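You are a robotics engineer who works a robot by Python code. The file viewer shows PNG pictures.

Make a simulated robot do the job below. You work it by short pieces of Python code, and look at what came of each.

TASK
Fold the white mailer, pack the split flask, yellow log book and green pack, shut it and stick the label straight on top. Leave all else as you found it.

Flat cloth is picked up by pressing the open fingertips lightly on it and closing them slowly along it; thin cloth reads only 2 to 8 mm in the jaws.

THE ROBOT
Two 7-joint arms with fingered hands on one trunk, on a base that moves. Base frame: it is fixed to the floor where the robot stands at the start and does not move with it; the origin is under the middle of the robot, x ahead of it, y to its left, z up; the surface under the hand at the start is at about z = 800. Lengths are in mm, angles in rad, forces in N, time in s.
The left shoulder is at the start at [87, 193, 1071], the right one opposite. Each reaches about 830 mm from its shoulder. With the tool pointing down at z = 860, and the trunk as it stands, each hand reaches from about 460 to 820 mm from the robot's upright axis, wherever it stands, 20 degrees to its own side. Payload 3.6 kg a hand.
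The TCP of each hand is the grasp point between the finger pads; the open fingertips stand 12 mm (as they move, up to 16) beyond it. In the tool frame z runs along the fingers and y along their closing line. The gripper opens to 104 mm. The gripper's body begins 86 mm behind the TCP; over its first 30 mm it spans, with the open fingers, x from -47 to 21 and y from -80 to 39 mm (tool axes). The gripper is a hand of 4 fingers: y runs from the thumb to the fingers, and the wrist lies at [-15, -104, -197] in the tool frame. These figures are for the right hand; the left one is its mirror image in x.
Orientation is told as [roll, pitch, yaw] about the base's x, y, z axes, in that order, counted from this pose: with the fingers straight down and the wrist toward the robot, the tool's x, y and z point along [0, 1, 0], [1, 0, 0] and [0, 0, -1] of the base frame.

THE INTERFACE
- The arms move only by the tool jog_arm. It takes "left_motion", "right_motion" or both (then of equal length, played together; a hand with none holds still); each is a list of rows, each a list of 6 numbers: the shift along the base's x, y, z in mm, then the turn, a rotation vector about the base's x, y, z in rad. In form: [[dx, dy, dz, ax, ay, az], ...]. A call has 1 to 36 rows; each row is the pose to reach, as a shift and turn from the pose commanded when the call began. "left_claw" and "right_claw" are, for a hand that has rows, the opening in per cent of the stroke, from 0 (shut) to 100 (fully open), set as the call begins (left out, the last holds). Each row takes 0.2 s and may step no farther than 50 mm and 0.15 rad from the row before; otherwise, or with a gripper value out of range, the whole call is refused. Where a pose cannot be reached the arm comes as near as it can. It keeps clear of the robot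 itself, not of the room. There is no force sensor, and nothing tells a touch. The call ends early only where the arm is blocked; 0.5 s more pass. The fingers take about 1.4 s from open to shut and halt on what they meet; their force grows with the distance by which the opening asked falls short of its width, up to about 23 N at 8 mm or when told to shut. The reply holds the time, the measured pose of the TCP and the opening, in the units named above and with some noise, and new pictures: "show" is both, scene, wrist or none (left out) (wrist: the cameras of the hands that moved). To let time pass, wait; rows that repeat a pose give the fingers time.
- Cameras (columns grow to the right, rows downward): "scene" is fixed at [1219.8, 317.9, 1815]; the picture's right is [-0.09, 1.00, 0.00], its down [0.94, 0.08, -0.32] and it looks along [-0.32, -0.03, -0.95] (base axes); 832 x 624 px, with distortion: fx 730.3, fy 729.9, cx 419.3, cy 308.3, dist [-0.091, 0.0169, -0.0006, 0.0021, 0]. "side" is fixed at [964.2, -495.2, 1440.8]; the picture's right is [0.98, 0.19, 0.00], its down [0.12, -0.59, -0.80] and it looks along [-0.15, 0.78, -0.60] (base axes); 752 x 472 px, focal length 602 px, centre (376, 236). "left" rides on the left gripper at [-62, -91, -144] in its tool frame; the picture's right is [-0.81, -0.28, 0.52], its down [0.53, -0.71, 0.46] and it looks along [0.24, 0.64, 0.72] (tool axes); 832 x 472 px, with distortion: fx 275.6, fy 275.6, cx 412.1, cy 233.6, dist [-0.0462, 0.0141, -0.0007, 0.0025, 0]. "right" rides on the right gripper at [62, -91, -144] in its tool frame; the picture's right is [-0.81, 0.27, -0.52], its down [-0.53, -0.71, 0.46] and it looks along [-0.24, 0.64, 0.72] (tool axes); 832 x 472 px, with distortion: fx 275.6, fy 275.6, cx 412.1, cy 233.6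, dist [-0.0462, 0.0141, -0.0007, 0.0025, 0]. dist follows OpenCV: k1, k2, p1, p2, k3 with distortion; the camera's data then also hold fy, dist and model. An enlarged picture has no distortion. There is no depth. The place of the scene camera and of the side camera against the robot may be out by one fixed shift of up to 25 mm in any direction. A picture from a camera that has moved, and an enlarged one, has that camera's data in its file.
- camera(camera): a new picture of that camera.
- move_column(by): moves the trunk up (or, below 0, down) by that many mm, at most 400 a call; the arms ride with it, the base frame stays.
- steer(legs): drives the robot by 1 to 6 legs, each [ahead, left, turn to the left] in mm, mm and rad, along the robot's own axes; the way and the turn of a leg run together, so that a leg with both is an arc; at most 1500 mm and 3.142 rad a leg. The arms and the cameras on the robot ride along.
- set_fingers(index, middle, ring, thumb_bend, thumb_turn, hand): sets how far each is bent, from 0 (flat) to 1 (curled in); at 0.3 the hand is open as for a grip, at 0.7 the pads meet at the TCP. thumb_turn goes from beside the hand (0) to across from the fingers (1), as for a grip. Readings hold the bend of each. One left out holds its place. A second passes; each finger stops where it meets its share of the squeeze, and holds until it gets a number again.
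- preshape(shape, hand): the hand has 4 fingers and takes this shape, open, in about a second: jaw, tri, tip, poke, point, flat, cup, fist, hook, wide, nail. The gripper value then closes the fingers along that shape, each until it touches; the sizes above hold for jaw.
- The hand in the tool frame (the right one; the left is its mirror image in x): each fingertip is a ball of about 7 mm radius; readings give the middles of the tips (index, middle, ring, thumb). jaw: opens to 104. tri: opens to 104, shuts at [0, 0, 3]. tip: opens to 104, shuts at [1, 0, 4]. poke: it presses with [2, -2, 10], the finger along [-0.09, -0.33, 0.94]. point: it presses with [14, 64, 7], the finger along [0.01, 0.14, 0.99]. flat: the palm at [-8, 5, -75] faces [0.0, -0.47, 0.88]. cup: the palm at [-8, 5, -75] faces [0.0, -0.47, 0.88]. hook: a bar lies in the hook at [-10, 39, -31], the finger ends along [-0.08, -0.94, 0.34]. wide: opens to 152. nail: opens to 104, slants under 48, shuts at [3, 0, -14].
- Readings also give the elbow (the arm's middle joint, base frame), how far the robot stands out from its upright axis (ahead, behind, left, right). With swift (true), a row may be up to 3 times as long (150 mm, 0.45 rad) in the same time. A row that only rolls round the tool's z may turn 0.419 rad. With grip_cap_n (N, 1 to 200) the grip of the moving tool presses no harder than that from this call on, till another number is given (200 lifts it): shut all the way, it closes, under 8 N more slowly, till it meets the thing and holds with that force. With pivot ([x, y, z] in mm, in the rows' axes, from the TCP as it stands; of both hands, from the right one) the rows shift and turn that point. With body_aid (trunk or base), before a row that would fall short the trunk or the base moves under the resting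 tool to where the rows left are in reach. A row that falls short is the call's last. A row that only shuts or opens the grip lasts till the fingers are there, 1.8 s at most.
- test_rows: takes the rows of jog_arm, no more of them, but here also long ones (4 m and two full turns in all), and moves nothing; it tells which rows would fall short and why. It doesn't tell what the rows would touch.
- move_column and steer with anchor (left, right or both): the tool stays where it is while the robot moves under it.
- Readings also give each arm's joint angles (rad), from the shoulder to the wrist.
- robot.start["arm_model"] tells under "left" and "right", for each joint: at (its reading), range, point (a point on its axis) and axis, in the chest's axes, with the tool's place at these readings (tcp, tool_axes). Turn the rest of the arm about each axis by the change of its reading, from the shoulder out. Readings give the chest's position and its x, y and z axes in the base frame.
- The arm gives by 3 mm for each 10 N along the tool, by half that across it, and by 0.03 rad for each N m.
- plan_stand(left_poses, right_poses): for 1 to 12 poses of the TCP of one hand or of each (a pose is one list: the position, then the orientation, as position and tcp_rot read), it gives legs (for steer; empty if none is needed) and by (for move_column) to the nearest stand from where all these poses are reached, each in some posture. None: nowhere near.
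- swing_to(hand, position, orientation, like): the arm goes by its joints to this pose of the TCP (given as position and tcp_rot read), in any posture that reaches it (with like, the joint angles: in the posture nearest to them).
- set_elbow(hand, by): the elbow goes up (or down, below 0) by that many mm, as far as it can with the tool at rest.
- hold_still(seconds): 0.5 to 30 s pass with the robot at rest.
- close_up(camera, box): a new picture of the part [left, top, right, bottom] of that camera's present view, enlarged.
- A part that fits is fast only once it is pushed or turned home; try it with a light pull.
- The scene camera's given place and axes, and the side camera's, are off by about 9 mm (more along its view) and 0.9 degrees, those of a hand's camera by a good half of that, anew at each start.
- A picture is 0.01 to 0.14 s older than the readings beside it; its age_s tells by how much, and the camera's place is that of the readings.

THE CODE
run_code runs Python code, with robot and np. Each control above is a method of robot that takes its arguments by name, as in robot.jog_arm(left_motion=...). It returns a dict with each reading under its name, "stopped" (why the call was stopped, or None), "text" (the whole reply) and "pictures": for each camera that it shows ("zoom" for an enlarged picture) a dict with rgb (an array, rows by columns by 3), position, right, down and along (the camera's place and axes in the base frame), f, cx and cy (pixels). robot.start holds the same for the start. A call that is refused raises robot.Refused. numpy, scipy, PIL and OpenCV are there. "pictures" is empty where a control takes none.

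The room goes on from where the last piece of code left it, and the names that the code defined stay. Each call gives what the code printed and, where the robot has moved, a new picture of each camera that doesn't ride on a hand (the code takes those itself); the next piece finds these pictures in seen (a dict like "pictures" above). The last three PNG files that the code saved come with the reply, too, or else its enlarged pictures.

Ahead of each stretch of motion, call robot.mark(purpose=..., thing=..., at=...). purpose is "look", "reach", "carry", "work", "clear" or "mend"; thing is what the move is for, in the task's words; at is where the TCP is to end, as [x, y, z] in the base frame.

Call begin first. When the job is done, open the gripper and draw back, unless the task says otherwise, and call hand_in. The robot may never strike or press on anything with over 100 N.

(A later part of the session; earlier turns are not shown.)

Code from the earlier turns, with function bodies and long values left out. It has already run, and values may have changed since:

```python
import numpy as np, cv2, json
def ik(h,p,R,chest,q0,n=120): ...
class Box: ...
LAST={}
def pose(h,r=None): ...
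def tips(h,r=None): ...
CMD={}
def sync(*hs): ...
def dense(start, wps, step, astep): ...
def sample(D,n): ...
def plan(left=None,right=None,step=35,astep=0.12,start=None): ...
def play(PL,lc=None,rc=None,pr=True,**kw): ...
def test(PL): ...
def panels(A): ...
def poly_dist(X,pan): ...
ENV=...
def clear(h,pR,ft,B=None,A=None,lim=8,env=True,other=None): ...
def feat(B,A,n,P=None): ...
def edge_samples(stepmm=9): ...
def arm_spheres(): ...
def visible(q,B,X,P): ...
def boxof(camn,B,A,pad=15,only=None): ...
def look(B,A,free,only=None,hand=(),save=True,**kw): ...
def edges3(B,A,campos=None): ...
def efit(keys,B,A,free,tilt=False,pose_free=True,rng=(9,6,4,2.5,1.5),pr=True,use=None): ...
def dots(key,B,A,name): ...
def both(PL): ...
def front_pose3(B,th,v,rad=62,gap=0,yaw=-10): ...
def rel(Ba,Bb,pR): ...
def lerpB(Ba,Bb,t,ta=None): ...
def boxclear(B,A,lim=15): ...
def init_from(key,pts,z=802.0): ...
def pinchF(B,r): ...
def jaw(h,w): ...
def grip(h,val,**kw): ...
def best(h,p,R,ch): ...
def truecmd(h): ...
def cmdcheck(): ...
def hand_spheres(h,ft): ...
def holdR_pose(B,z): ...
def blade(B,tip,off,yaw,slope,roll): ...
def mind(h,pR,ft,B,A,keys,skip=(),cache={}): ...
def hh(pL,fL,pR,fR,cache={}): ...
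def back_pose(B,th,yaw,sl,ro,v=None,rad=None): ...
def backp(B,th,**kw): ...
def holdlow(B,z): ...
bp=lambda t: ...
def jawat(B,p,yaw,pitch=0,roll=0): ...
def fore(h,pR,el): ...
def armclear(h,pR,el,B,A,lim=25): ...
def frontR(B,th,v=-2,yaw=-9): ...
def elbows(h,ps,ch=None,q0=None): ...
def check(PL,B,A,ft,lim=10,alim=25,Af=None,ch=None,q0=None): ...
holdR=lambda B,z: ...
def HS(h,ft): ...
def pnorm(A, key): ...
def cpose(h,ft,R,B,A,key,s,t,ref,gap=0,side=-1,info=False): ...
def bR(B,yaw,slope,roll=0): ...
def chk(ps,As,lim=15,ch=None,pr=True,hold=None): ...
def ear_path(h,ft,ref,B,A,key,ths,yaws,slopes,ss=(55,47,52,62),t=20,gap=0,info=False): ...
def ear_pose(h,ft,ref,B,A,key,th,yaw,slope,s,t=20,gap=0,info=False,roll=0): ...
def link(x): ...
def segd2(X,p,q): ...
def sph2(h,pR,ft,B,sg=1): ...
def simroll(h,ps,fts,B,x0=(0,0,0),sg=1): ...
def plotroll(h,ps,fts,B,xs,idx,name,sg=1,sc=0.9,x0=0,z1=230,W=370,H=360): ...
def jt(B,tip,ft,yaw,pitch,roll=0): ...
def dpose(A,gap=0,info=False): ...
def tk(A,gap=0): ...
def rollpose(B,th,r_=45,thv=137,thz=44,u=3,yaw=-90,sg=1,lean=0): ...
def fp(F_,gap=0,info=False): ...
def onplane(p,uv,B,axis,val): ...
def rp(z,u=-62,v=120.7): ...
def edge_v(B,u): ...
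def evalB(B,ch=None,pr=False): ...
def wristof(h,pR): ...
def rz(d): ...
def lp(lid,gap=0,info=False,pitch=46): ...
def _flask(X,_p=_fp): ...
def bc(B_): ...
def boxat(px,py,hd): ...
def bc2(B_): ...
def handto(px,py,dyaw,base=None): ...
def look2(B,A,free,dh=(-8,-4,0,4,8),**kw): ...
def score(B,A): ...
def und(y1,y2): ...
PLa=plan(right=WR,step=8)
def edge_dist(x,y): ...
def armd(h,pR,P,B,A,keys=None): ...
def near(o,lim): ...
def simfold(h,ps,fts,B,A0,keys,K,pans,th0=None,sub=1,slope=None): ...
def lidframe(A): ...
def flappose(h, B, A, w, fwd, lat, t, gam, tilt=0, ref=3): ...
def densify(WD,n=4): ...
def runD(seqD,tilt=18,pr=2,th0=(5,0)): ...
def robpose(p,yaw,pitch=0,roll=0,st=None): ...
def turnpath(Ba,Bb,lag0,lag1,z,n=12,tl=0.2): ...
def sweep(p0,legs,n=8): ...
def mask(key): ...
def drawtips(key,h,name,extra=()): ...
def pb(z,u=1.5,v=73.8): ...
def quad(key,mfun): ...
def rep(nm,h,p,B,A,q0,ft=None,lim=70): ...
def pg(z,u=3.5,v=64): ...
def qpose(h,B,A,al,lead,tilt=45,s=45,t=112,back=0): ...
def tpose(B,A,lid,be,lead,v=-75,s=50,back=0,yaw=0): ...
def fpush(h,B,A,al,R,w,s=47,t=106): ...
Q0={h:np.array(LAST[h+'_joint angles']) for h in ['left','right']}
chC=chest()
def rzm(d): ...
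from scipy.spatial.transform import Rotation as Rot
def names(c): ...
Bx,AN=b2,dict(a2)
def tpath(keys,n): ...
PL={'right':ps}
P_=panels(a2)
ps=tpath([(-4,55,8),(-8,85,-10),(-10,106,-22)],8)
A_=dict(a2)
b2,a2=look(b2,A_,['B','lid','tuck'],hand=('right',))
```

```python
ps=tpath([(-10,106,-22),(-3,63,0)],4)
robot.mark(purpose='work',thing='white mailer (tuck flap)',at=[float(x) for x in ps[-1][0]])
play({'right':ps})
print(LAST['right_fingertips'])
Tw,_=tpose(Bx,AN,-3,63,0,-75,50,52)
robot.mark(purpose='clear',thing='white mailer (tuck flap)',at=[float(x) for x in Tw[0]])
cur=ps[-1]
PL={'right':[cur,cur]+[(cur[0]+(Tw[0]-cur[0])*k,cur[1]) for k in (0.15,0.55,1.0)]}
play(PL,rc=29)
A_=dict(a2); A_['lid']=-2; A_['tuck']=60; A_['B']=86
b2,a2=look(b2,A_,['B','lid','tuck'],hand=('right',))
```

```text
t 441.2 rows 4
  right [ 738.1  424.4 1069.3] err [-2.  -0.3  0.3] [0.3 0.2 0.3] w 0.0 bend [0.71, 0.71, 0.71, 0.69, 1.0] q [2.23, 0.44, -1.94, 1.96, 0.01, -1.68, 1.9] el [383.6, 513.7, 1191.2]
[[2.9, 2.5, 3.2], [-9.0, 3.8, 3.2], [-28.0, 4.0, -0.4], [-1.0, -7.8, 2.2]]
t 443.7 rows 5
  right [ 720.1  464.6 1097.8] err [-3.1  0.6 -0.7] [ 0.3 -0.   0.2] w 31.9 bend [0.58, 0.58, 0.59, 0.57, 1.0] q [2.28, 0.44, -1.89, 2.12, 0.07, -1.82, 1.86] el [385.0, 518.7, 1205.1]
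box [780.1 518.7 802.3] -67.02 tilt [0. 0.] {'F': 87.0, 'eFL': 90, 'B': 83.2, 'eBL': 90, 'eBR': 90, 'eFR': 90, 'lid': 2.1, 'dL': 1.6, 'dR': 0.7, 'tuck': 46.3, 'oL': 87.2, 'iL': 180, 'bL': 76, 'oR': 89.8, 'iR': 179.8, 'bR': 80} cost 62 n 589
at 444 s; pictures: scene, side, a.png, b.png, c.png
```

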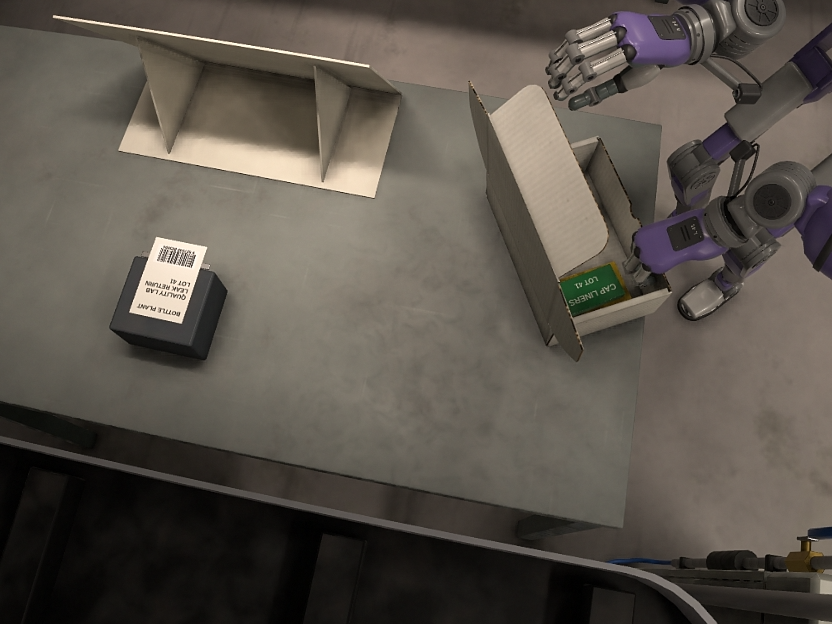

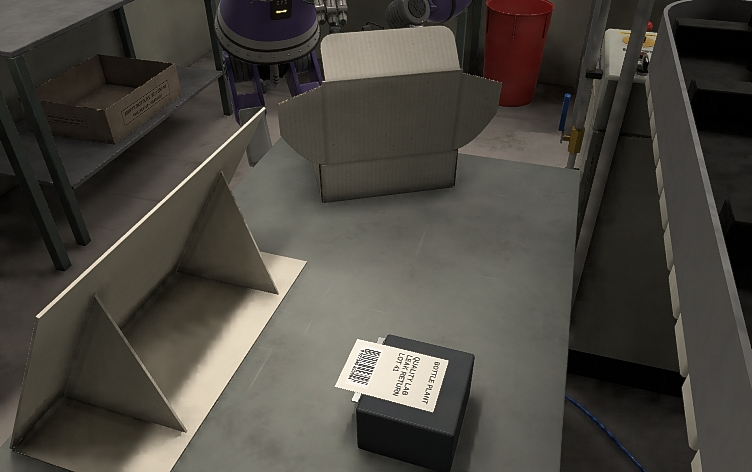

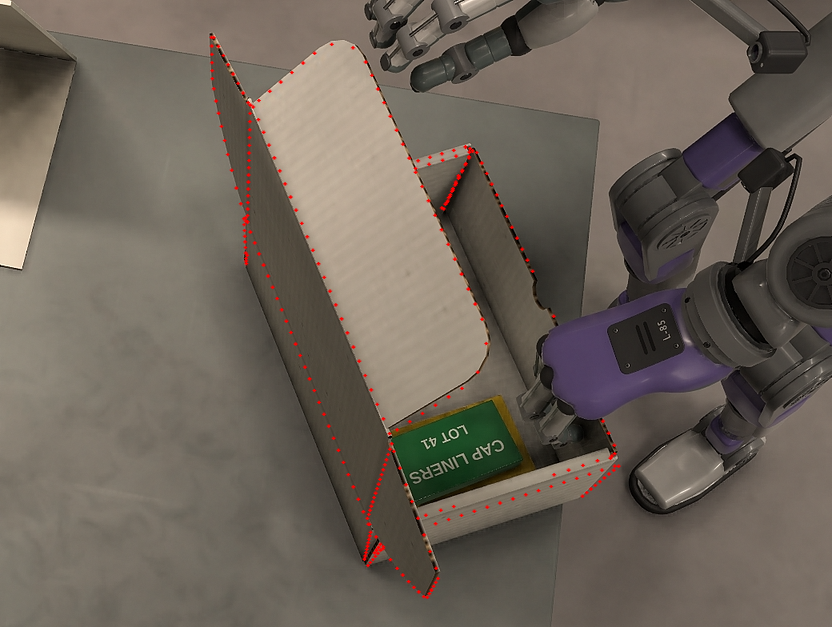

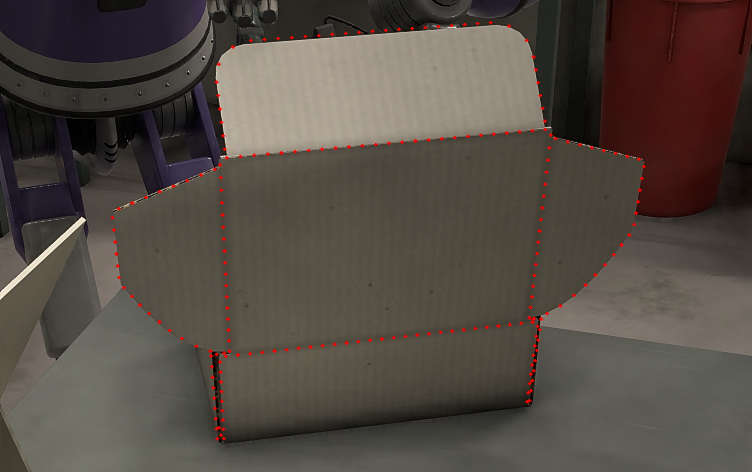

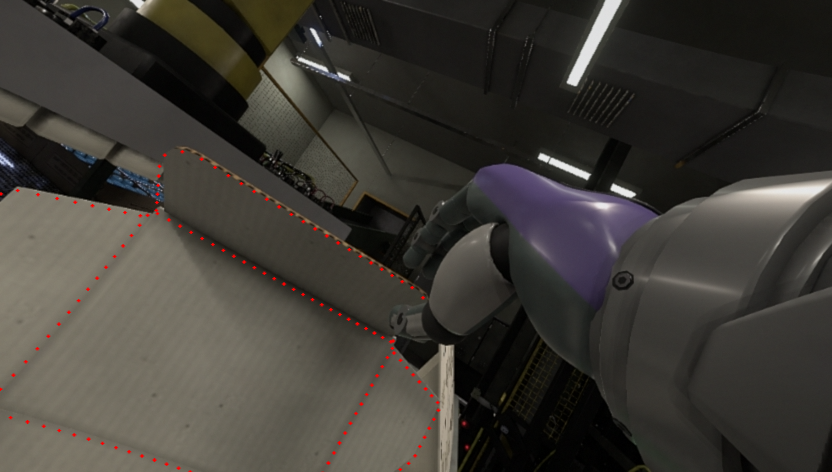

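```python
Bx=Box(781.5,517.3,-67.0,802.3); AN=dict(a2); AN['B']=85; AN['lid']=0.5
print(panels(AN)['dR'],panels(AN)['dL'])
A_=dict(AN); A_['lid']=3; A_['dL']=A_['dR']=70
r_q=qpose('right',Bx,A_,70,-18,45,42,116,0); print(r_q)
A_['dL']=A_['dR']=97
Rq=qpose('right',Bx,A_,97,-45,45,42,116,0)[1]
print(fpush('right',Bx,A_,97,Rq,46,47,106))
def axb(R): return (Bx.R.T@R).round(2)
print(axb(r_q[1])); print(axb(Rq))
print(jaw('right',46),jaw('left',46))
print(Bx.b(np.array([435.7,981.1,0])))
```

```text
(array([  88.2, -114. ,   80.7]), array([-0., -1.,  0.]), array([0.1, 0. , 1. ]), [(0, 2), (20, 8), (40, 24), (60, 48), (75, 71), (75, 127), (0, 153)]) (array([ 88.2, 114. ,  80.7]), array([-0.,  1.,  0.]), array([0.1, 0. , 1. ]), [(0, 2), (20, 8), (40, 24), (60, 48), (75, 71), (75, 127), (0, 153)])
(array([ 684. ,  418.5, 1000.3]), array([[ 0.5, -0.5,  0.7],
       [-0.5, -0.8, -0.3],
       [ 0.7, -0.2, -0.7]]))
(array([ 706.4,  444.2, 1015.9]), array([[ 0.2, -0.5,  0.8],
       [-0.7, -0.7, -0.3],
       [ 0.7, -0.5, -0.5]]))
[[ 0.7  0.5  0.5]
 [ 0.2 -0.8  0.5]
 [ 0.7 -0.2 -0.7]]
[[ 0.7  0.4  0.6]
 [-0.1 -0.8  0.6]
 [ 0.7 -0.5 -0.5]]
[[  6.   30.    4. ]
 [-11.   30.    4.5]
 [-27.5  31.    0. ]
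 [  0.  -31.    2.7]] [[ -6.   30.    4. ]
 [ 11.   30.    4.5]
 [ 27.5  31.    0. ]
 [ -0.  -31.    2.7]]
[-562.  -137.1 -802.3]
at 444 s; pictures: none, as the robot has not moved
```

```python
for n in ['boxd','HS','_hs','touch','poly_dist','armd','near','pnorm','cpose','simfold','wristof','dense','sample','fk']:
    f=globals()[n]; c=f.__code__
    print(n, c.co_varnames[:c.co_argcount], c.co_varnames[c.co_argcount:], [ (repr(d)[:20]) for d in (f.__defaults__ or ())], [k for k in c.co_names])
print(ENV.keys() if isinstance(ENV,dict) else type(ENV))
H_=HS('right',jaw('right',46)); print(type(H_),len(H_),H_[0].shape)
p_=fpush('right',Bx,A_,97,Rq,46,47,106)
print(armd('right',p_,ik('right',p_[0],p_[1],chC,Q0['right'])[3],Bx,A_))
```

```text
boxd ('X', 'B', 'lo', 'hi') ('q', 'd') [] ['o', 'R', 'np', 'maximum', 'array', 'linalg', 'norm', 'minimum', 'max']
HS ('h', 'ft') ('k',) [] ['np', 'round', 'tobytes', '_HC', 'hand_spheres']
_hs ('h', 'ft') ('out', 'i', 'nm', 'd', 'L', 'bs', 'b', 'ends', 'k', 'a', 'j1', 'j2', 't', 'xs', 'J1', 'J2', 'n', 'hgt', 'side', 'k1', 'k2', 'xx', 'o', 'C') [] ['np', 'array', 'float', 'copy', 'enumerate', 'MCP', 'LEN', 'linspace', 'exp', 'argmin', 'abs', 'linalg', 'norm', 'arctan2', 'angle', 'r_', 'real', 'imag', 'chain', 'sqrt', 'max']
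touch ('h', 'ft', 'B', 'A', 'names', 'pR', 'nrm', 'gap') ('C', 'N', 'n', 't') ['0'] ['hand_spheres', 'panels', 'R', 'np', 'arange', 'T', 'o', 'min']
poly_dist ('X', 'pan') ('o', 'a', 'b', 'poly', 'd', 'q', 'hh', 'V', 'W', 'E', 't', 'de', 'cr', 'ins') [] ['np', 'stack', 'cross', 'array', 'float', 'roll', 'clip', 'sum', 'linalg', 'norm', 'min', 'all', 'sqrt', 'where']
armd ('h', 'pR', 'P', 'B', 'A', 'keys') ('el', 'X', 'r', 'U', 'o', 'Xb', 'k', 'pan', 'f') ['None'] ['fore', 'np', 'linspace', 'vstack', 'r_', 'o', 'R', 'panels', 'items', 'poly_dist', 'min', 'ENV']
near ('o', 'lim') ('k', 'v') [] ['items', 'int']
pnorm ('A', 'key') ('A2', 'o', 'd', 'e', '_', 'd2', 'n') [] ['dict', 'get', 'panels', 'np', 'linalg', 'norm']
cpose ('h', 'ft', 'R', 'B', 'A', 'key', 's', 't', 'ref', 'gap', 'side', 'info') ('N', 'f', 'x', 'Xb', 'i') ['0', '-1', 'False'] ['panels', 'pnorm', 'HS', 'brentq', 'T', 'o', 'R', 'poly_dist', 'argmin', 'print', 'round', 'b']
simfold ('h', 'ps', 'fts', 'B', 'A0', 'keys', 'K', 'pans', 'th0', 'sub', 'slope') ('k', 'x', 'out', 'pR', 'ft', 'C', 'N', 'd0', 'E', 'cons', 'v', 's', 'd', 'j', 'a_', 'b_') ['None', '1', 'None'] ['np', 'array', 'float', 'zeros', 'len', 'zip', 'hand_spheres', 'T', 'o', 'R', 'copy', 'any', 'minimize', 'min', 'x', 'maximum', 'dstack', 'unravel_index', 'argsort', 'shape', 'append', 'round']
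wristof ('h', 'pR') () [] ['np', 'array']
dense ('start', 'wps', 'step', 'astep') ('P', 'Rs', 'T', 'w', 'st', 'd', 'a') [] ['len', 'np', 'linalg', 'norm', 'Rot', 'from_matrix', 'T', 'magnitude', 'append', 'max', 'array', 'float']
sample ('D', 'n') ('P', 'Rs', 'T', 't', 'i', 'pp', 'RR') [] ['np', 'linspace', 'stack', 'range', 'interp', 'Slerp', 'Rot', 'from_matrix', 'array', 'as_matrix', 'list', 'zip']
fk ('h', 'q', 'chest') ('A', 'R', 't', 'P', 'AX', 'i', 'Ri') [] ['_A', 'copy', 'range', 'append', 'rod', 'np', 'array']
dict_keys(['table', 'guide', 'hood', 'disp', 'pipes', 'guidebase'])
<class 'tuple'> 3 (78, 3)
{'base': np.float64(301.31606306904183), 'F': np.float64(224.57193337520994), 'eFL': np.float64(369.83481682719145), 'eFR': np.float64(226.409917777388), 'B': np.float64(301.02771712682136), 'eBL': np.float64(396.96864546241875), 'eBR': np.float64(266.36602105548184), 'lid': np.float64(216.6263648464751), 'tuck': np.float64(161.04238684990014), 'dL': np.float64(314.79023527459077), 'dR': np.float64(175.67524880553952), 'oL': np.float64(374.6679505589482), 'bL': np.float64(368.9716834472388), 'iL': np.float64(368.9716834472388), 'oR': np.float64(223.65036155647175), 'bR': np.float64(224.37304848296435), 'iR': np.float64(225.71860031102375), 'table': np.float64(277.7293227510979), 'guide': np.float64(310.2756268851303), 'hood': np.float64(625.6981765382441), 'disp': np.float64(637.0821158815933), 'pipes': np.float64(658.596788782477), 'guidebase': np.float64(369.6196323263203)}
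at 444 s; pictures: none, as the robot has not moved
```

```python
def dists(h,pR,ft,B,A,keys=None):
    C,r,N=HS(h,ft); X=pR[0]+C@pR[1].T; Xb=(X-B.o)@B.R
    out={}
    for k,pan in panels(A).items():
        if keys and k not in keys: continue
        out[k]=poly_dist(Xb,pan)-r-1.5
    return out,N,X,r
def summ(h,pR,ft,B,A,lim=15):
    out,N,X,r=dists(h,pR,ft,B,A); s=[]
    grp=lambda n:('tips' if n in('index_tip','middle_tip','ring_tip') else 'thumb' if n.startswith('thumb') else 'fing' if n[:4] in('inde','midd','ring') else 'body')
    G_=np.array([grp(n) for n in N])
    for k,d in out.items():
        for g in ['tips','fing','thumb','body']:
            m=np.where(G_==g)[0]; i=m[np.argmin(d[m])]
            if d[i]<lim: s.append('%s:%s %.0f'%(k,N[i],d[i]))
    for k,f in ENV.items():
        d=f(X)-r
        if d.min()<25: s.append('%s:%s %.0f'%(k,N[np.argmin(d)],d.min()))
    return '; '.join(s)
def rotv(B,deg):  # rotation that the lid undergoes when it closes by deg
    return Rot.from_rotvec(-B.R[:,1]*np.radians(deg)).as_matrix()
def Alid(lid,al,tuck=46,Bw=87):
    A=dict(AN); A['B']=Bw; A['lid']=lid; A['dL']=A['dR']=al; A['tuck']=tuck; return A
print(lidframe(Alid(60,97)))
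RQ={h:qpose(h,Bx,Alid(3,97,Bw=85),97,-45,45,42,116,0)[1] for h in ['left','right']}
for lid in [3,30,50,60,68]:
    for fol in [0.5,0.75,1.0]:
        A_=Alid(lid,96); ps_={}
        for h in ['right','left']:
            R_=rotv(Bx,(lid-3)*fol)@RQ[h]
            ps_[h]=fpush(h,Bx,A_,96,R_,46,42,112)
        q,e,an,P=ik('right',ps_['right'][0],ps_['right'][1],chC,Q0['right']); q2,e2,an2,P2=ik('left',ps_['left'][0],ps_['left'][1],chC,Q0['left'])
        print(lid,fol,summ('right',ps_['right'],jaw('right',46),Bx,A_),'| hh %.0f'%hh(ps_['left'],jaw('left',46),ps_['right'],jaw('right',46)),'e %.0f %.0f'%(e,e2),q.round(1),q2.round(1))
        if lid==3: break
```

```text
(array([85.3,  0. , 80.9]), array([-0.8,  0. ,  0.5]), array([-0.5,  0. , -0.8]))
3 0.5 dR:middle_tip -2; dR:middle3 7 | hh 132 e 0 0 [ 1.8  0.6 -1.2  2.   0.7 -1.7  3. ] [ 1.9  0.9 -1.3  1.8  1.  -1.2  2.5]
30 0.5 tuck:thumb1 11; dR:middle_tip -2; dR:index3 7 | hh 132 e 0 0 [ 1.5  0.6 -1.2  2.3  0.2 -1.8  3. ] [ 1.5  1.  -1.   2.2  0.5 -1.   2.6]
30 0.75 dR:middle_tip -2; dR:index3 7 | hh 132 e 0 0 [ 1.4  0.6 -1.2  2.3 -0.  -1.8  3. ] [ 1.3  1.  -0.9  2.2  0.3 -1.   2.7]
30 1.0 dR:middle_tip -2; dR:middle3 7 | hh 132 e 0 0 [ 1.3  0.6 -1.2  2.3 -0.2 -1.7  3. ] [ 1.1  1.  -0.8  2.2  0.1 -0.9  2.7]
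50 0.5 tuck:thumb1 -5; dR:middle_tip -2; dR:index3 7 | hh 132 e 0 0 [ 1.2  0.6 -1.2  2.3 -0.3 -1.7  3. ] [ 1.   1.  -0.8  2.2  0.1 -0.9  2.7]
50 0.75 tuck:thumb1 14; dR:middle_tip -1; dR:index3 7 | hh 132 e 0 0 [ 1.1  0.6 -1.2  2.2 -0.6 -1.6  3. ] [ 0.7  0.8 -0.5  2.2 -0.2 -0.7  2.7]
50 1.0 dR:middle_tip -2; dR:middle3 7 | hh 132 e 0 0 [ 0.8  0.5 -1.1  2.1 -1.  -1.3  3. ] [ 0.5  0.6 -0.3  2.1 -0.4 -0.4  2.6]
60 0.5 eFR:ring_tip 3; eFR:ring3 3; tuck:thumb1 -12; dR:middle_tip -1; dR:index3 6; oR:ring_tip 1; oR:ring3 -1; bR:ring_tip -2; bR:ring3 -1; iR:ring_tip -2; iR:ring3 1 | hh 132 e 0 0 [ 1.1  0.6 -1.2  2.2 -0.5 -1.6  3. ] [ 0.8  0.9 -0.7  2.2 -0.1 -0.8  2.7]
60 0.75 eFR:ring_tip 1; eFR:ring3 1; tuck:thumb1 10; dR:middle_tip -2; dR:index3 7; oR:ring_tip 0; oR:ring3 -3; bR:ring_tip -3; bR:ring3 -3; iR:ring_tip -3; iR:ring3 0 | hh 132 e 0 0 [ 0.8  0.5 -1.1  2.1 -0.9 -1.4  3. ] [ 0.5  0.6 -0.4  2.1 -0.4 -0.4  2.6]
60 1.0 eFR:ring_tip 1; eFR:ring3 1; dR:middle_tip -2; dR:middle3 7; oR:ring_tip -0; oR:ring3 -4; bR:ring_tip -4; bR:ring3 -4; iR:ring_tip -4; iR:ring3 -0 | hh 132 e 6 0 [ 0.4  0.2 -0.6  1.9 -1.6 -0.8  3. ] [ 0.4  0.3 -0.1  1.9 -0.6  0.1  2.5]
68 0.5 eFR:ring_tip -8; eFR:ring3 -4; tuck:thumb1 -14; dR:middle_tip -1; dR:index3 6; oR:ring_tip -4; oR:ring3 -8; bR:middle_tip -3; bR:middle3 -3; iR:ring_tip -9; iR:ring3 -1 | hh 132 e 0 0 [ 1.   0.6 -1.2  2.2 -0.7 -1.5  3. ] [ 0.6  0.8 -0.5  2.1 -0.2 -0.6  2.7]
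68 0.75 F:thumb3 11; eFR:ring_tip -8; eFR:ring3 -4; tuck:thumb1 7; dR:middle_tip -1; dR:index3 7; oR:ring_tip -4; oR:ring3 -8; bR:middle_tip -3; bR:middle3 -3; iR:ring_tip -9; iR:ring3 -1 | hh 132 e 0 0 [ 0.5  0.3 -0.7  2.  -1.3 -0.9  3. ] [ 0.4  0.4 -0.2  2.  -0.6 -0.2  2.6]
68 1.0 F:thumb3 -4; eFR:ring_tip -8; eFR:ring3 -4; dR:middle_tip -1; dR:middle3 7; oR:ring_tip -4; oR:ring3 -8; bR:middle_tip -3; bR:middle3 -3; iR:ring_tip -9; iR:ring3 -1; table:wrist -14 | hh 132 e 17 0 [ 0.7  0.4 -1.1  1.8 -1.6 -1.2  3. ] [ 0.4  0.1  0.   1.7 -0.6  0.4  2.4]
at 444 s; pictures: none, as the robot has not moved
```

```python
SQ,TQ=35,126
def Aq(lid,al,Bw=85):
    A=dict(AN); A['B']=Bw; A['lid']=lid; A['dL']=A['dR']=al; return A
Qa={h:qpose(h,Bx,AN,AN['dL' if h=='left' else 'dR'],10,45,SQ,TQ,55) for h in ['left','right']}
for h in Qa: print(h,Bx.b(Qa[h][0]).round(),axb(Qa[h][1]).T.tolist(), np.degrees(Rot.from_matrix(Qa[h][1]@CMD[h][1].T).magnitude()))
from scipy.spatial.transform import Slerp
def slerp(Ra,Rb_,k): return Slerp([0,1],Rot.from_matrix([Ra,Rb_]))(k).as_matrix()
pl,Rl=CMD['left']; pr,Rr=CMD['right']
L_w=[(pl+np.array([0,0,62]),Rl),(Bx.w(np.array([-55,135,185])),slerp(Rl,Qa['left'][1],0.35)),(Bx.w(np.array([25,195,255])),slerp(Rl,Qa['left'][1],0.8)),(Bx.b(Qa['left'][0])+np.array([-22,4,10]),slerp(Rl,Qa['left'][1],0.95)),Qa['left']]
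L_w[3]=(Bx.w(L_w[3][0]),L_w[3][1])
R_w=[(Bx.w(np.array([20,-150,305])),slerp(Rr,Qa['right'][1],0.35)),(Bx.w(np.array([65,-195,285])),slerp(Rr,Qa['right'][1],0.8)),Qa['right']]
PLa=plan(left=L_w,right=R_w,step=38,astep=0.13)
print(len(PLa['left']))
for i,(pa,pb2) in enumerate(zip(PLa['left'],PLa['right'])):
    print(i,Bx.b(pa[0]).round(),summ('left',pa,jaw('left',25),Bx,AN,18),'|',Bx.b(pb2[0]).round(),summ('right',pb2,jaw('right',30),Bx,AN,18),'| hh %.0f'%hh(pa,jaw('left',25),pb2,jaw('right',30)))
print(test(PLa)['text'][:200])
```

```text
left [ 99. 188. 245.] [[-0.07, 0.71, -0.7], [0.99, 0.15, 0.05], [0.14, -0.69, -0.71]] 47.19309787804429
right [ 100. -188.  245.] [[0.06, 0.71, 0.7], [0.99, -0.13, 0.05], [0.13, 0.69, -0.71]] 66.02484467259893
Traceback (most recent call last):
  File "code275", line 9, in <module>
    L_w=[(pl+np.array([0,0,62]),Rl),(Bx.w(np.array([-55,135,185])),slerp(Rl,Qa['left'][1],0.35)),(Bx.w(np.array([25,195,255])),slerp(Rl,Qa['left'][1],0.8)),(Bx.b(Qa['left'][0])+np.array([-22,4,10]),slerp(Rl,Qa['left'][1],0.95)),Qa['left']]
                                     ~~~~^^^^^^^^^^^^^^^^^^^^^^^^^
TypeError: Box.w() missing 1 required positional argument: 'v'
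at 444 s; pictures: none, as the robot has not moved
```

```python
W=lambda u,v,z: Bx.w(u,v,z)
L_w=[(pl+np.array([0,0,62]),Rl),(W(-55,135,185),slerp(Rl,Qa['left'][1],0.35)),(W(25,190,250),slerp(Rl,Qa['left'][1],0.8)),(W(75,194,256),slerp(Rl,Qa['left'][1],0.95)),Qa['left']]
R_w=[(W(20,-150,305),slerp(Rr,Qa['right'][1],0.35)),(W(65,-195,285),slerp(Rr,Qa['right'][1],0.8)),Qa['right']]
PLa=plan(left=L_w,right=R_w,step=38,astep=0.13)
print(len(PLa['left']))
for i,(pa,pb2) in enumerate(zip(PLa['left'],PLa['right'])):
    print(i,Bx.b(pa[0]).round(),summ('left',pa,jaw('left',25),Bx,AN,18),'|',Bx.b(pb2[0]).round(),summ('right',pb2,jaw('right',30),Bx,AN,18),'| hh %.0f'%hh(pa,jaw('left',25),pb2,jaw('right',30)))
_=test(PLa)
```

```text
10
0 [-83.  69.  81.] F:index_tip 11; F:index3 17; F:thumb_tip 7 | [ 24. -96. 299.] tuck:index_tip 9; tuck:index3 17 | hh 59
1 [-80.  75. 114.]  | [  23. -118.  301.]  | hh 76
2 [-70.  98. 141.]  | [  21. -139.  304.]  | hh 129
3 [-61. 121. 168.]  | [  25. -155.  303.]  | hh 185
4 [-46. 141. 192.]  | [  35. -165.  298.]  | hh 238
5 [-21. 158. 212.]  | [  45. -175.  294.]  | hh 292
6 [  4. 175. 233.]  | [  55. -185.  289.]  | hh 338
7 [ 30. 190. 251.]  | [  65. -195.  285.]  | hh 361
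8 [ 66. 193. 255.]  | [  83. -191.  265.]  | hh 360
9 [ 99. 188. 245.]  | [ 100. -188.  245.]  | hh 351
every row is in reach
left fingertips at the last pose, as now bent (base frame): [[989.0, 493.0, 1048.0], [999.0, 498.0, 1038.0], [1011.0, 509.0, 1029.0], [986.0, 505.0, 1044.0]]
right fingertips at the last pose, as now bent (base frame): [[659.0, 333.0, 1049.0], [647.0, 329.0, 1037.0], [634.0, 324.0, 1029.0], [642.0, 375.0, 1044.0]]
at 444 s; pictures: scene, side
```

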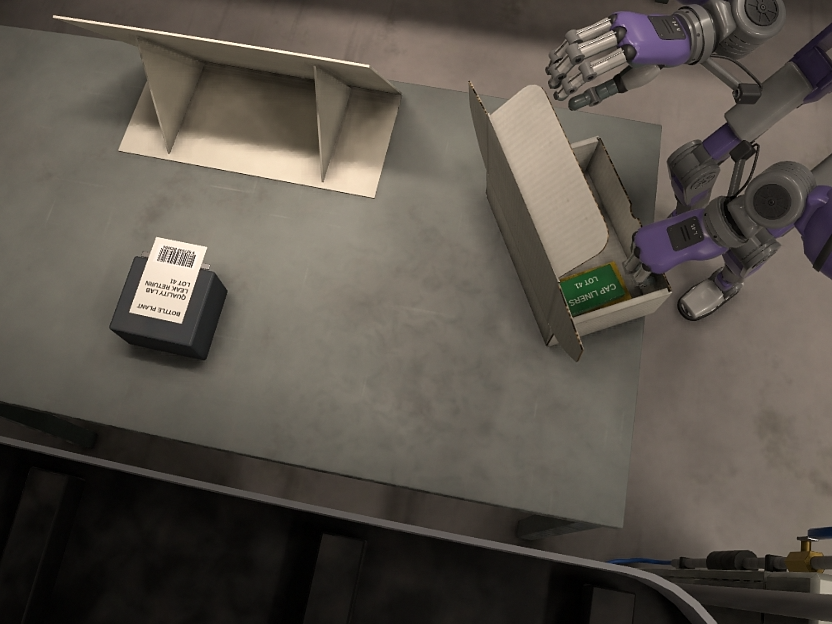

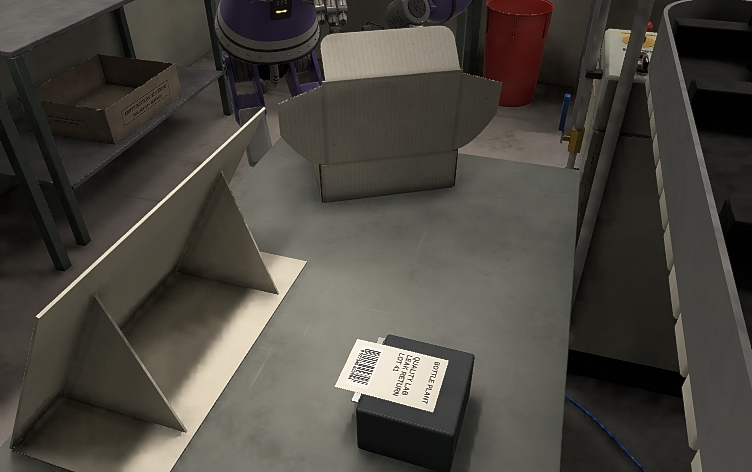

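```python
PLb=plan(left=L_w,step=38,astep=0.13,start={'left':(pl+np.array([0,0,6]),Rl)}) if False else None
Lrows=[(pl+np.array([0,0,k]),Rl) for k in (3,5,14)]+sample(dense((pl+np.array([0,0,14]),Rl),L_w,38,0.13),10)
Rrows=sample(dense((pr,Rr),R_w,38,0.13),len(Lrows))
print(len(Lrows),len(Rrows),Bx.b(Lrows[3][0]),Bx.b(Lrows[-1][0]),Bx.b(Rrows[0][0]),Bx.b(Rrows[-1][0]))
assert len(Lrows)==len(Rrows)==13 and np.allclose(Lrows[-1][0],Qa['left'][0])
robot.mark(purpose='reach',thing='white mailer (dust flaps)',at=[float(x) for x in Qa['left'][0]])
play({'left':Lrows,'right':Rrows},lc=26)
b2,a2=look(Bx,AN,['B','lid','tuck','dL','dR'],hand=('left','right'))
```

```text
13 13 [-82.7  68.7  93.4] [ 99.1 187.9 245.2] [ 24.9 -91.1 298.1] [ 100.2 -187.9  245.1]
t 447.4 rows 13
  left [ 992.2  498.5 1046.3] err [-1.  -1.  -1.2] [ 0.1  0.1 -0. ] w 26.5 bend [0.6, 0.6, 0.6, 0.6, 1.0] q [2.0, 0.74, -1.33, 0.96, 2.05, -0.87, 0.22] el [930.1, 927.3, 1140.8]
  right [ 643.9  350.6 1047.8] err [-3.8 -1.   0.4] [ 0.1  0.2 -0.1] w 31.9 bend [0.58, 0.58, 0.59, 0.57, 1.0] q [2.18, 1.03, -1.66, 1.75, 1.19, -0.63, 1.52] el [204.0, 524.2, 1174.7]
box [781.  517.9 802.3] -67.36 tilt [0. 0.] {'F': 87.0, 'eFL': 90, 'B': 83.7, 'eBL': 90, 'eBR': 90, 'eFR': 90, 'lid': 1.4, 'dL': 3.9, 'dR': 0.0, 'tuck': 47.7, 'oL': 87.2, 'iL': 180, 'bL': 76, 'oR': 89.8, 'iR': 179.8, 'bR': 80} cost 72 n 931
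at 447 s; pictures: scene, side, a.png, b.png, c.png
```

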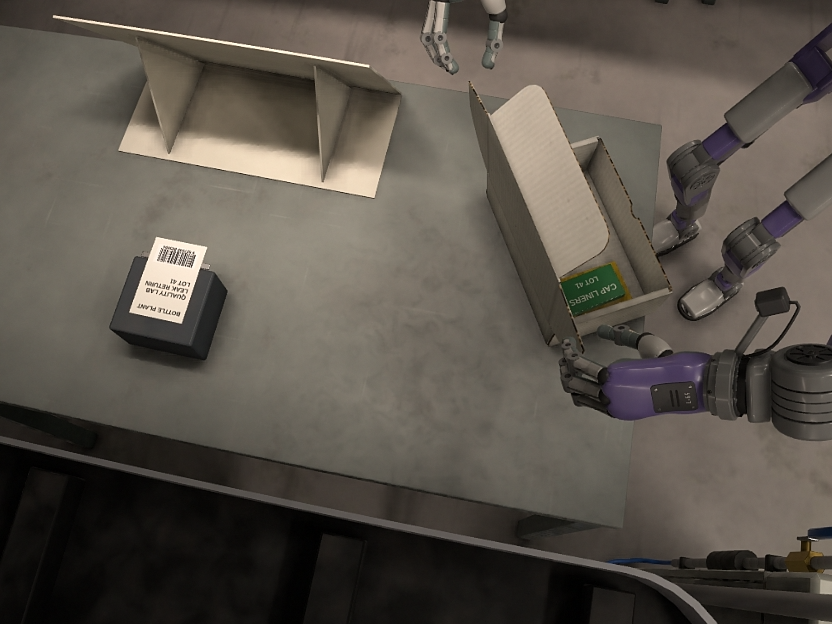

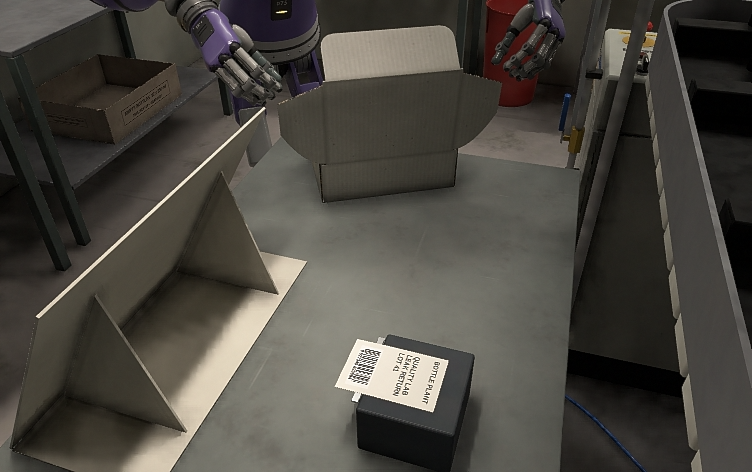

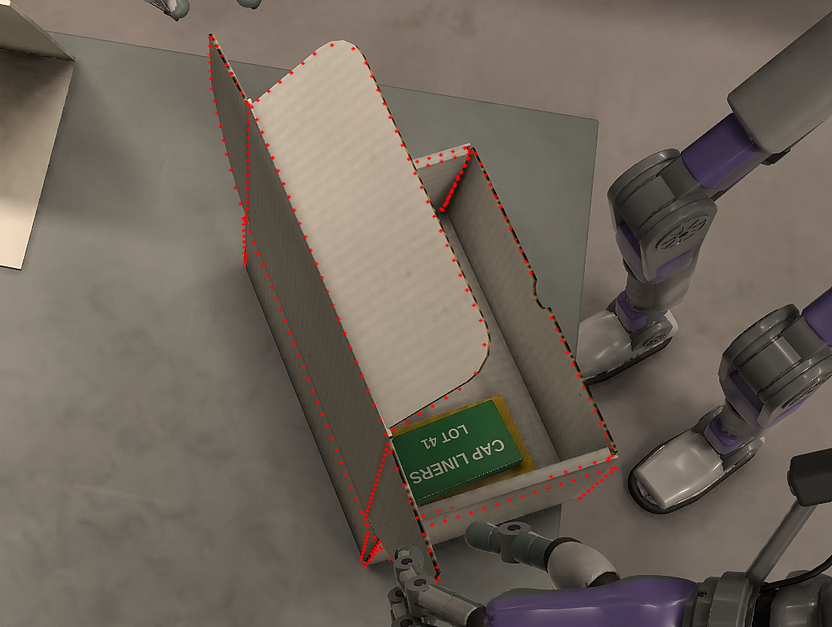

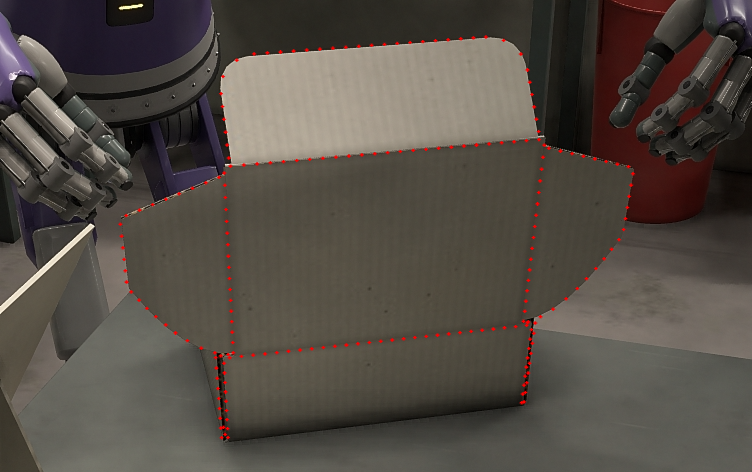

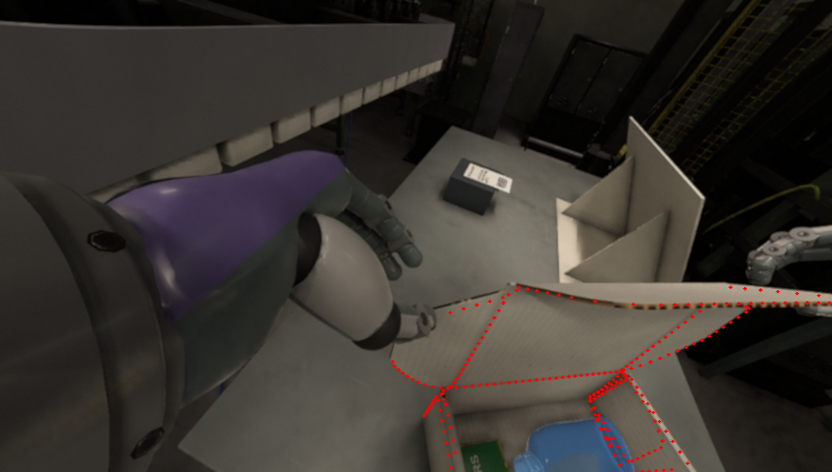

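```python
sync()
Bx=Box(781.3,517.6,-67.3,802.3); AN=dict(a2); AN['B']=84.3; AN['lid']=0.9; AN['dL']=2.5; AN['dR']=0.5
Qb={h:qpose(h,Bx,AN,AN['dL' if h=='left' else 'dR'],10,45,SQ,TQ,0) for h in ['left','right']}
PL=plan(left=[Qb['left']],right=[Qb['right']],step=20)
for h in PL:
    for p_ in [pose(h)]+PL[h]: print(h,Bx.b(p_[0]).round(),summ(h,p_,np.array(LAST[h+'_fingertips']),Bx,AN,14))
robot.mark(purpose='reach',thing='white mailer (dust flaps)',at=[float(x) for x in Qb['left'][0]])
play(PL)
play({'left':[Qb['left']],'right':[Qb['right']]},lc=0,rc=0)
print(LAST['left_fingertips'],LAST['right_fingertips'])
b2,a2=look(Bx,AN,['B','lid','tuck','dL','dR'],hand=('right','left'))
```

```text
left [ 99. 187. 244.] 
left [ 99. 174. 231.] dL:ring_tip 12
left [ 98. 162. 219.] dL:ring_tip 10; dL:thumb_tip 10
left [ 98. 149. 206.] dL:ring_tip 10; dL:thumb_tip 10
right [ 101. -191.  246.] 
right [ 101. -177.  232.] 
right [ 100. -163.  219.] dR:middle_tip 11; dR:thumb_tip 12
right [  99. -149.  206.] dR:middle_tip 11; dR:thumb_tip 11
t 449.0 rows 3
  left [ 958.5  485.9 1009.7] err [1.9 1.4 1.1] [-0.1  0.  -0.1] w 26.5 bend [0.6, 0.6, 0.6, 0.6, 1.0] q [1.94, 0.75, -1.38, 1.11, 1.97, -0.73, 0.35] el [931.4, 932.7, 1127.7]
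  right [ 684.9  369.7 1008.7] err [2.7 1.3 0.2] [-0.2  0.1 -0. ] w 31.9 bend [0.58, 0.58, 0.59, 0.57, 1.0] q [2.12, 0.93, -1.69, 1.75, 0.96, -0.61, 1.74] el [236.9, 512.0, 1157.4]
t 451.1 rows 1
  left [ 957.8  485.1 1009.3] err [1.2 0.6 0.7] [-0.1 -0.1 -0.2] w 0.0 bend [0.7, 0.71, 0.71, 0.69, 1.0] q [1.94, 0.75, -1.38, 1.11, 1.97, -0.72, 0.34] el [930.1, 932.2, 1126.6]
  right [ 685.2  369.9 1008.7] err [3.  1.5 0.2] [-0.3 -0.1  0. ] w 0.2 bend [0.7, 0.71, 0.71, 0.69, 1.0] q [2.12, 0.93, -1.69, 1.75, 0.96, -0.61, 1.74] el [236.9, 512.0, 1157.4]
[[-6.8, 4.7, 4.4], [9.5, 4.2, 3.0], [26.6, 3.1, 0.1], [-1.9, -7.1, 2.2]] [[5.4, 3.1, 4.9], [-13.0, 2.1, 4.8], [-26.8, 2.1, 0.1], [0.0, -9.0, 3.2]]
box [781.3 520.3 802.3] -68.05 tilt [0. 0.] {'F': 87.0, 'eFL': 90, 'B': 84.0, 'eBL': 90, 'eBR': 90, 'eFR': 90, 'lid': -0.3, 'dL': 8.8, 'dR': 3.4, 'tuck': 46.4, 'oL': 87.2, 'iL': 180, 'bL': 76, 'oR': 89.8, 'iR': 179.8, 'bR': 80} cost 82 n 934
at 451 s; pictures: scene, side, a.png, b.png, c.png
```

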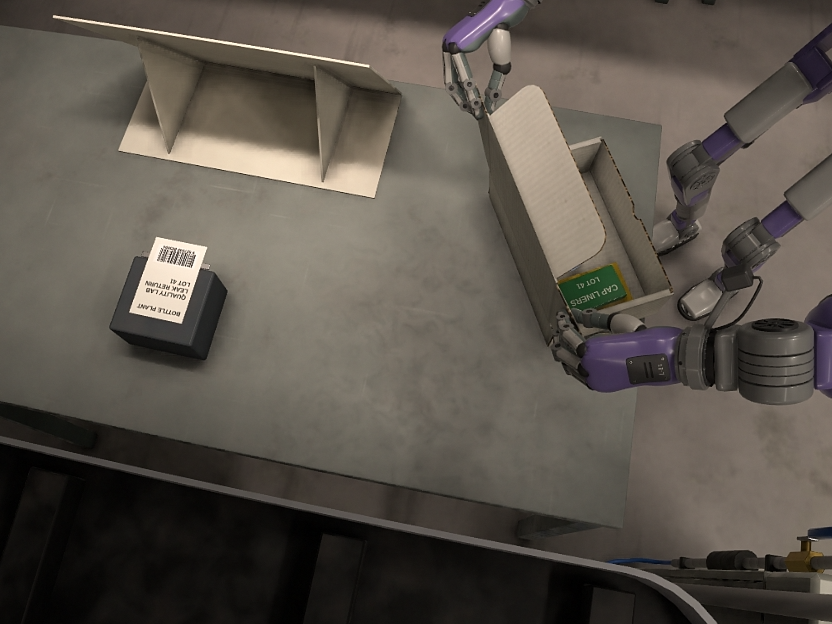

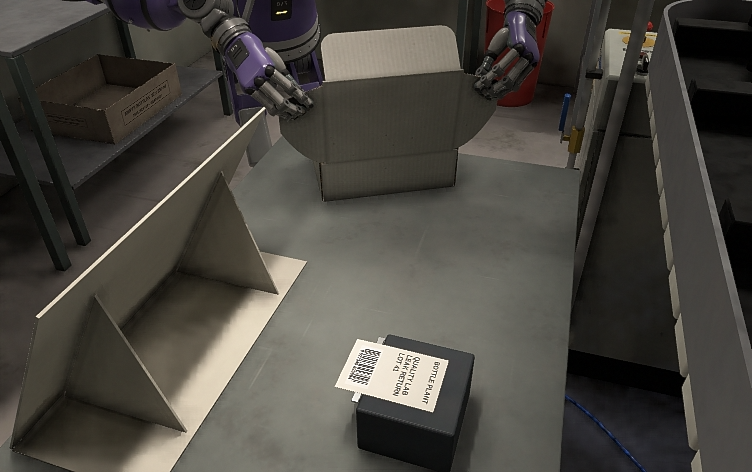

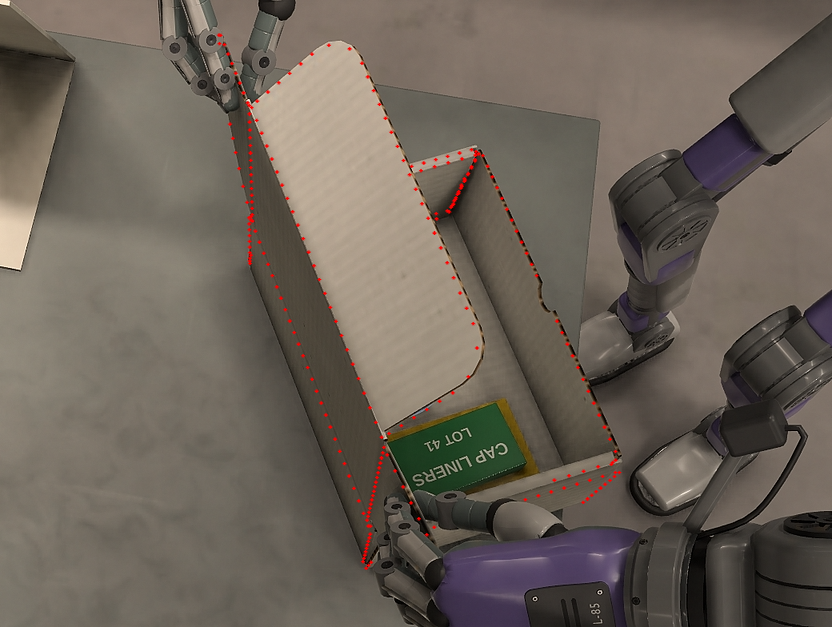

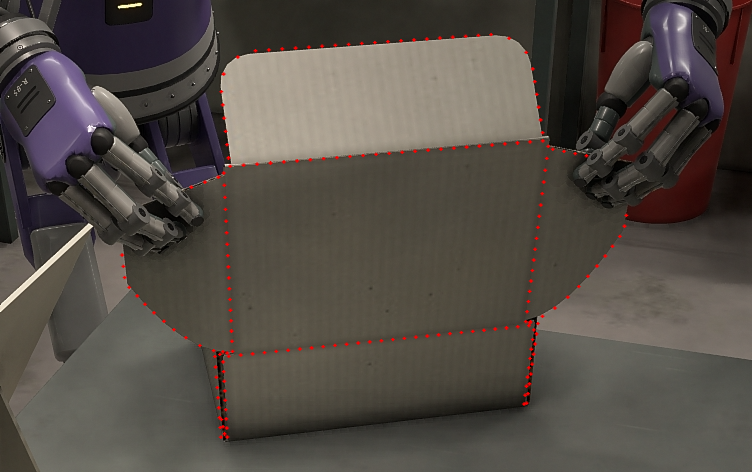

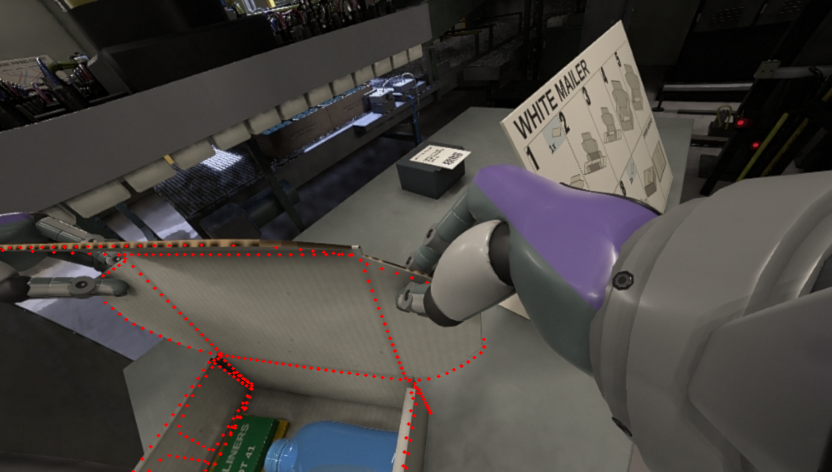

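```python
sync()
Bx=b2; AN=dict(a2)
def flapst(h,X,B,A):
    o,d,e,_=panels(A)['dL' if h=='left' else 'dR']; x=B.b(X)-o
    n=pnorm(A,'dL' if h=='left' else 'dR')
    n=n[-1] if isinstance(n,tuple) else n
    return np.array([x@d,x@e,x@n])
ST={}
for h in ['left','right']:
    ST[h]=flapst(h,pose(h)[0],Bx,AN); print(h,ST[h],[flapst(h,t_,Bx,AN).round(1) for t_ in tips(h)])
    p_=qpose(h,Bx,AN,AN['dL' if h=='left' else 'dR'],10-AN['dL' if h=='left' else 'dR']+1.5,45,ST[h][0],ST[h][1],0)
    print('  model-actual',Bx.R.T@(p_[0]-pose(h)[0]),np.degrees(Rot.from_matrix(p_[1]@pose(h)[1].T).as_rotvec()))
```

```text
left [ 36.9 126.7  -0.7] [array([ 29.1, 129.2,  -5.2]), array([ 41.5, 118.5,  -6. ]), array([ 55.5, 108.2,  -6.1]), array([ 33.8, 125.4,   6.3])]
  model-actual [-0.6 -0.1  0.1] [6.1 3.  0.6]
right [ 31.3 126.6  -1.9] [array([ 24.2, 127.5,  -5.3]), array([ 37.2, 114.5,  -5.6]), array([ 50.2, 108. ,  -5.8]), array([ 28.5, 123. ,   6.5])]
  model-actual [-1.9  0.1  0.2] [ 2.9  1.3 -2.3]
at 451 s; pictures: none, as the robot has not moved
```

```python
def qpath(keys,n,blend=True):
    keys=np.array(keys,float); out={'left':[],'right':[]}
    ts=np.linspace(0,len(keys)-1,n+1)
    for h in out:
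        ps=[]
        for t_ in ts:
            al,ld,lid=[np.interp(t_,np.arange(len(keys)),keys[:,j]) for j in range(3)]
            ps.append(qpose(h,Bx,Aq(lid,al,AN['B']),al,ld,45,ST[h][0],ST[h][1],0))
        dp=CMD[h][0]-ps[0][0]; dr=Rot.from_matrix(CMD[h][1]@ps[0][1].T).as_rotvec()
        for i,p_ in enumerate(ps[1:]):
            k=max(0,1-(i+1)/(n*0.5))
            out[h].append((p_[0]+dp*k,Rot.from_rotvec(dr*k).as_matrix()@p_[1]))
    return out
PL=qpath([(6,8,-0.3),(20,18,0),(40,10,1),(72,-18,3)],11)
for h in PL:
    prev=CMD[h]
    for p_ in PL[h]:
        print(h,Bx.b(p_[0]).round(1),round(np.degrees(Rot.from_matrix(p_[1]@prev[1].T).magnitude()),1)); prev=p_
A_=Aq(3,72,AN['B'])
for h in PL: print(summ(h,PL[h][-1],np.array(LAST[h+'_fingertips']),Bx,A_))
print(hh(PL['left'][-1],jaw('left',3),PL['right'][-1],jaw('right',3)))
_=test(PL)
```

```text
left [ 96.2 150.3 207.3] 6.2
left [ 93.8 149.8 207.5] 6.2
left [ 91.4 149.2 207.7] 6.2
left [ 88.7 148.2 208. ] 5.4
left [ 85.1 146.8 208.3] 4.6
left [ 81.5 145.1 208.5] 4.3
left [ 78.1 143.  208.7] 4.1
left [ 73.4 139.7 208.9] 5.2
left [ 68.6 135.4 209. ] 6.1
left [ 64.5 130.6 209. ] 6.1
left [ 61.1 125.4 208.9] 6.2
right [ 100.7 -145.   206.7] 6.8
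right [  97.9 -144.5  207. ] 6.8
right [  95.1 -143.9  207.3] 6.8
right [  91.9 -143.1  207.6] 6.0
right [  88.  -141.8  207.9] 5.1
right [  84.6 -140.3  208.2] 4.6
right [  81.5 -138.6  208.4] 4.1
right [  77.4 -135.8  208.6] 5.2
right [  73.2 -132.1  208.7] 6.1
right [  69.5 -128.1  208.6] 6.1
right [  66.5 -123.7  208.5] 6.2
dL:ring_tip -7; dL:index3 -0; dL:thumb_tip -3
lid:index_tip 13; dR:middle_tip -9; dR:index3 -2; dR:thumb_tip -1
165.1908575672802
every row is in reach
left fingertips at the last pose, as now bent (base frame): [[923.0, 502.0, 1012.0], [922.0, 515.0, 1001.0], [920.0, 530.0, 992.0], [912.0, 509.0, 1013.0]]
right fingertips at the last pose, as now bent (base frame): [[694.0, 406.0, 1010.0], [686.0, 417.0, 998.0], [677.0, 426.0, 991.0], [698.0, 418.0, 1010.0]]
at 451 s; pictures: scene, side
```

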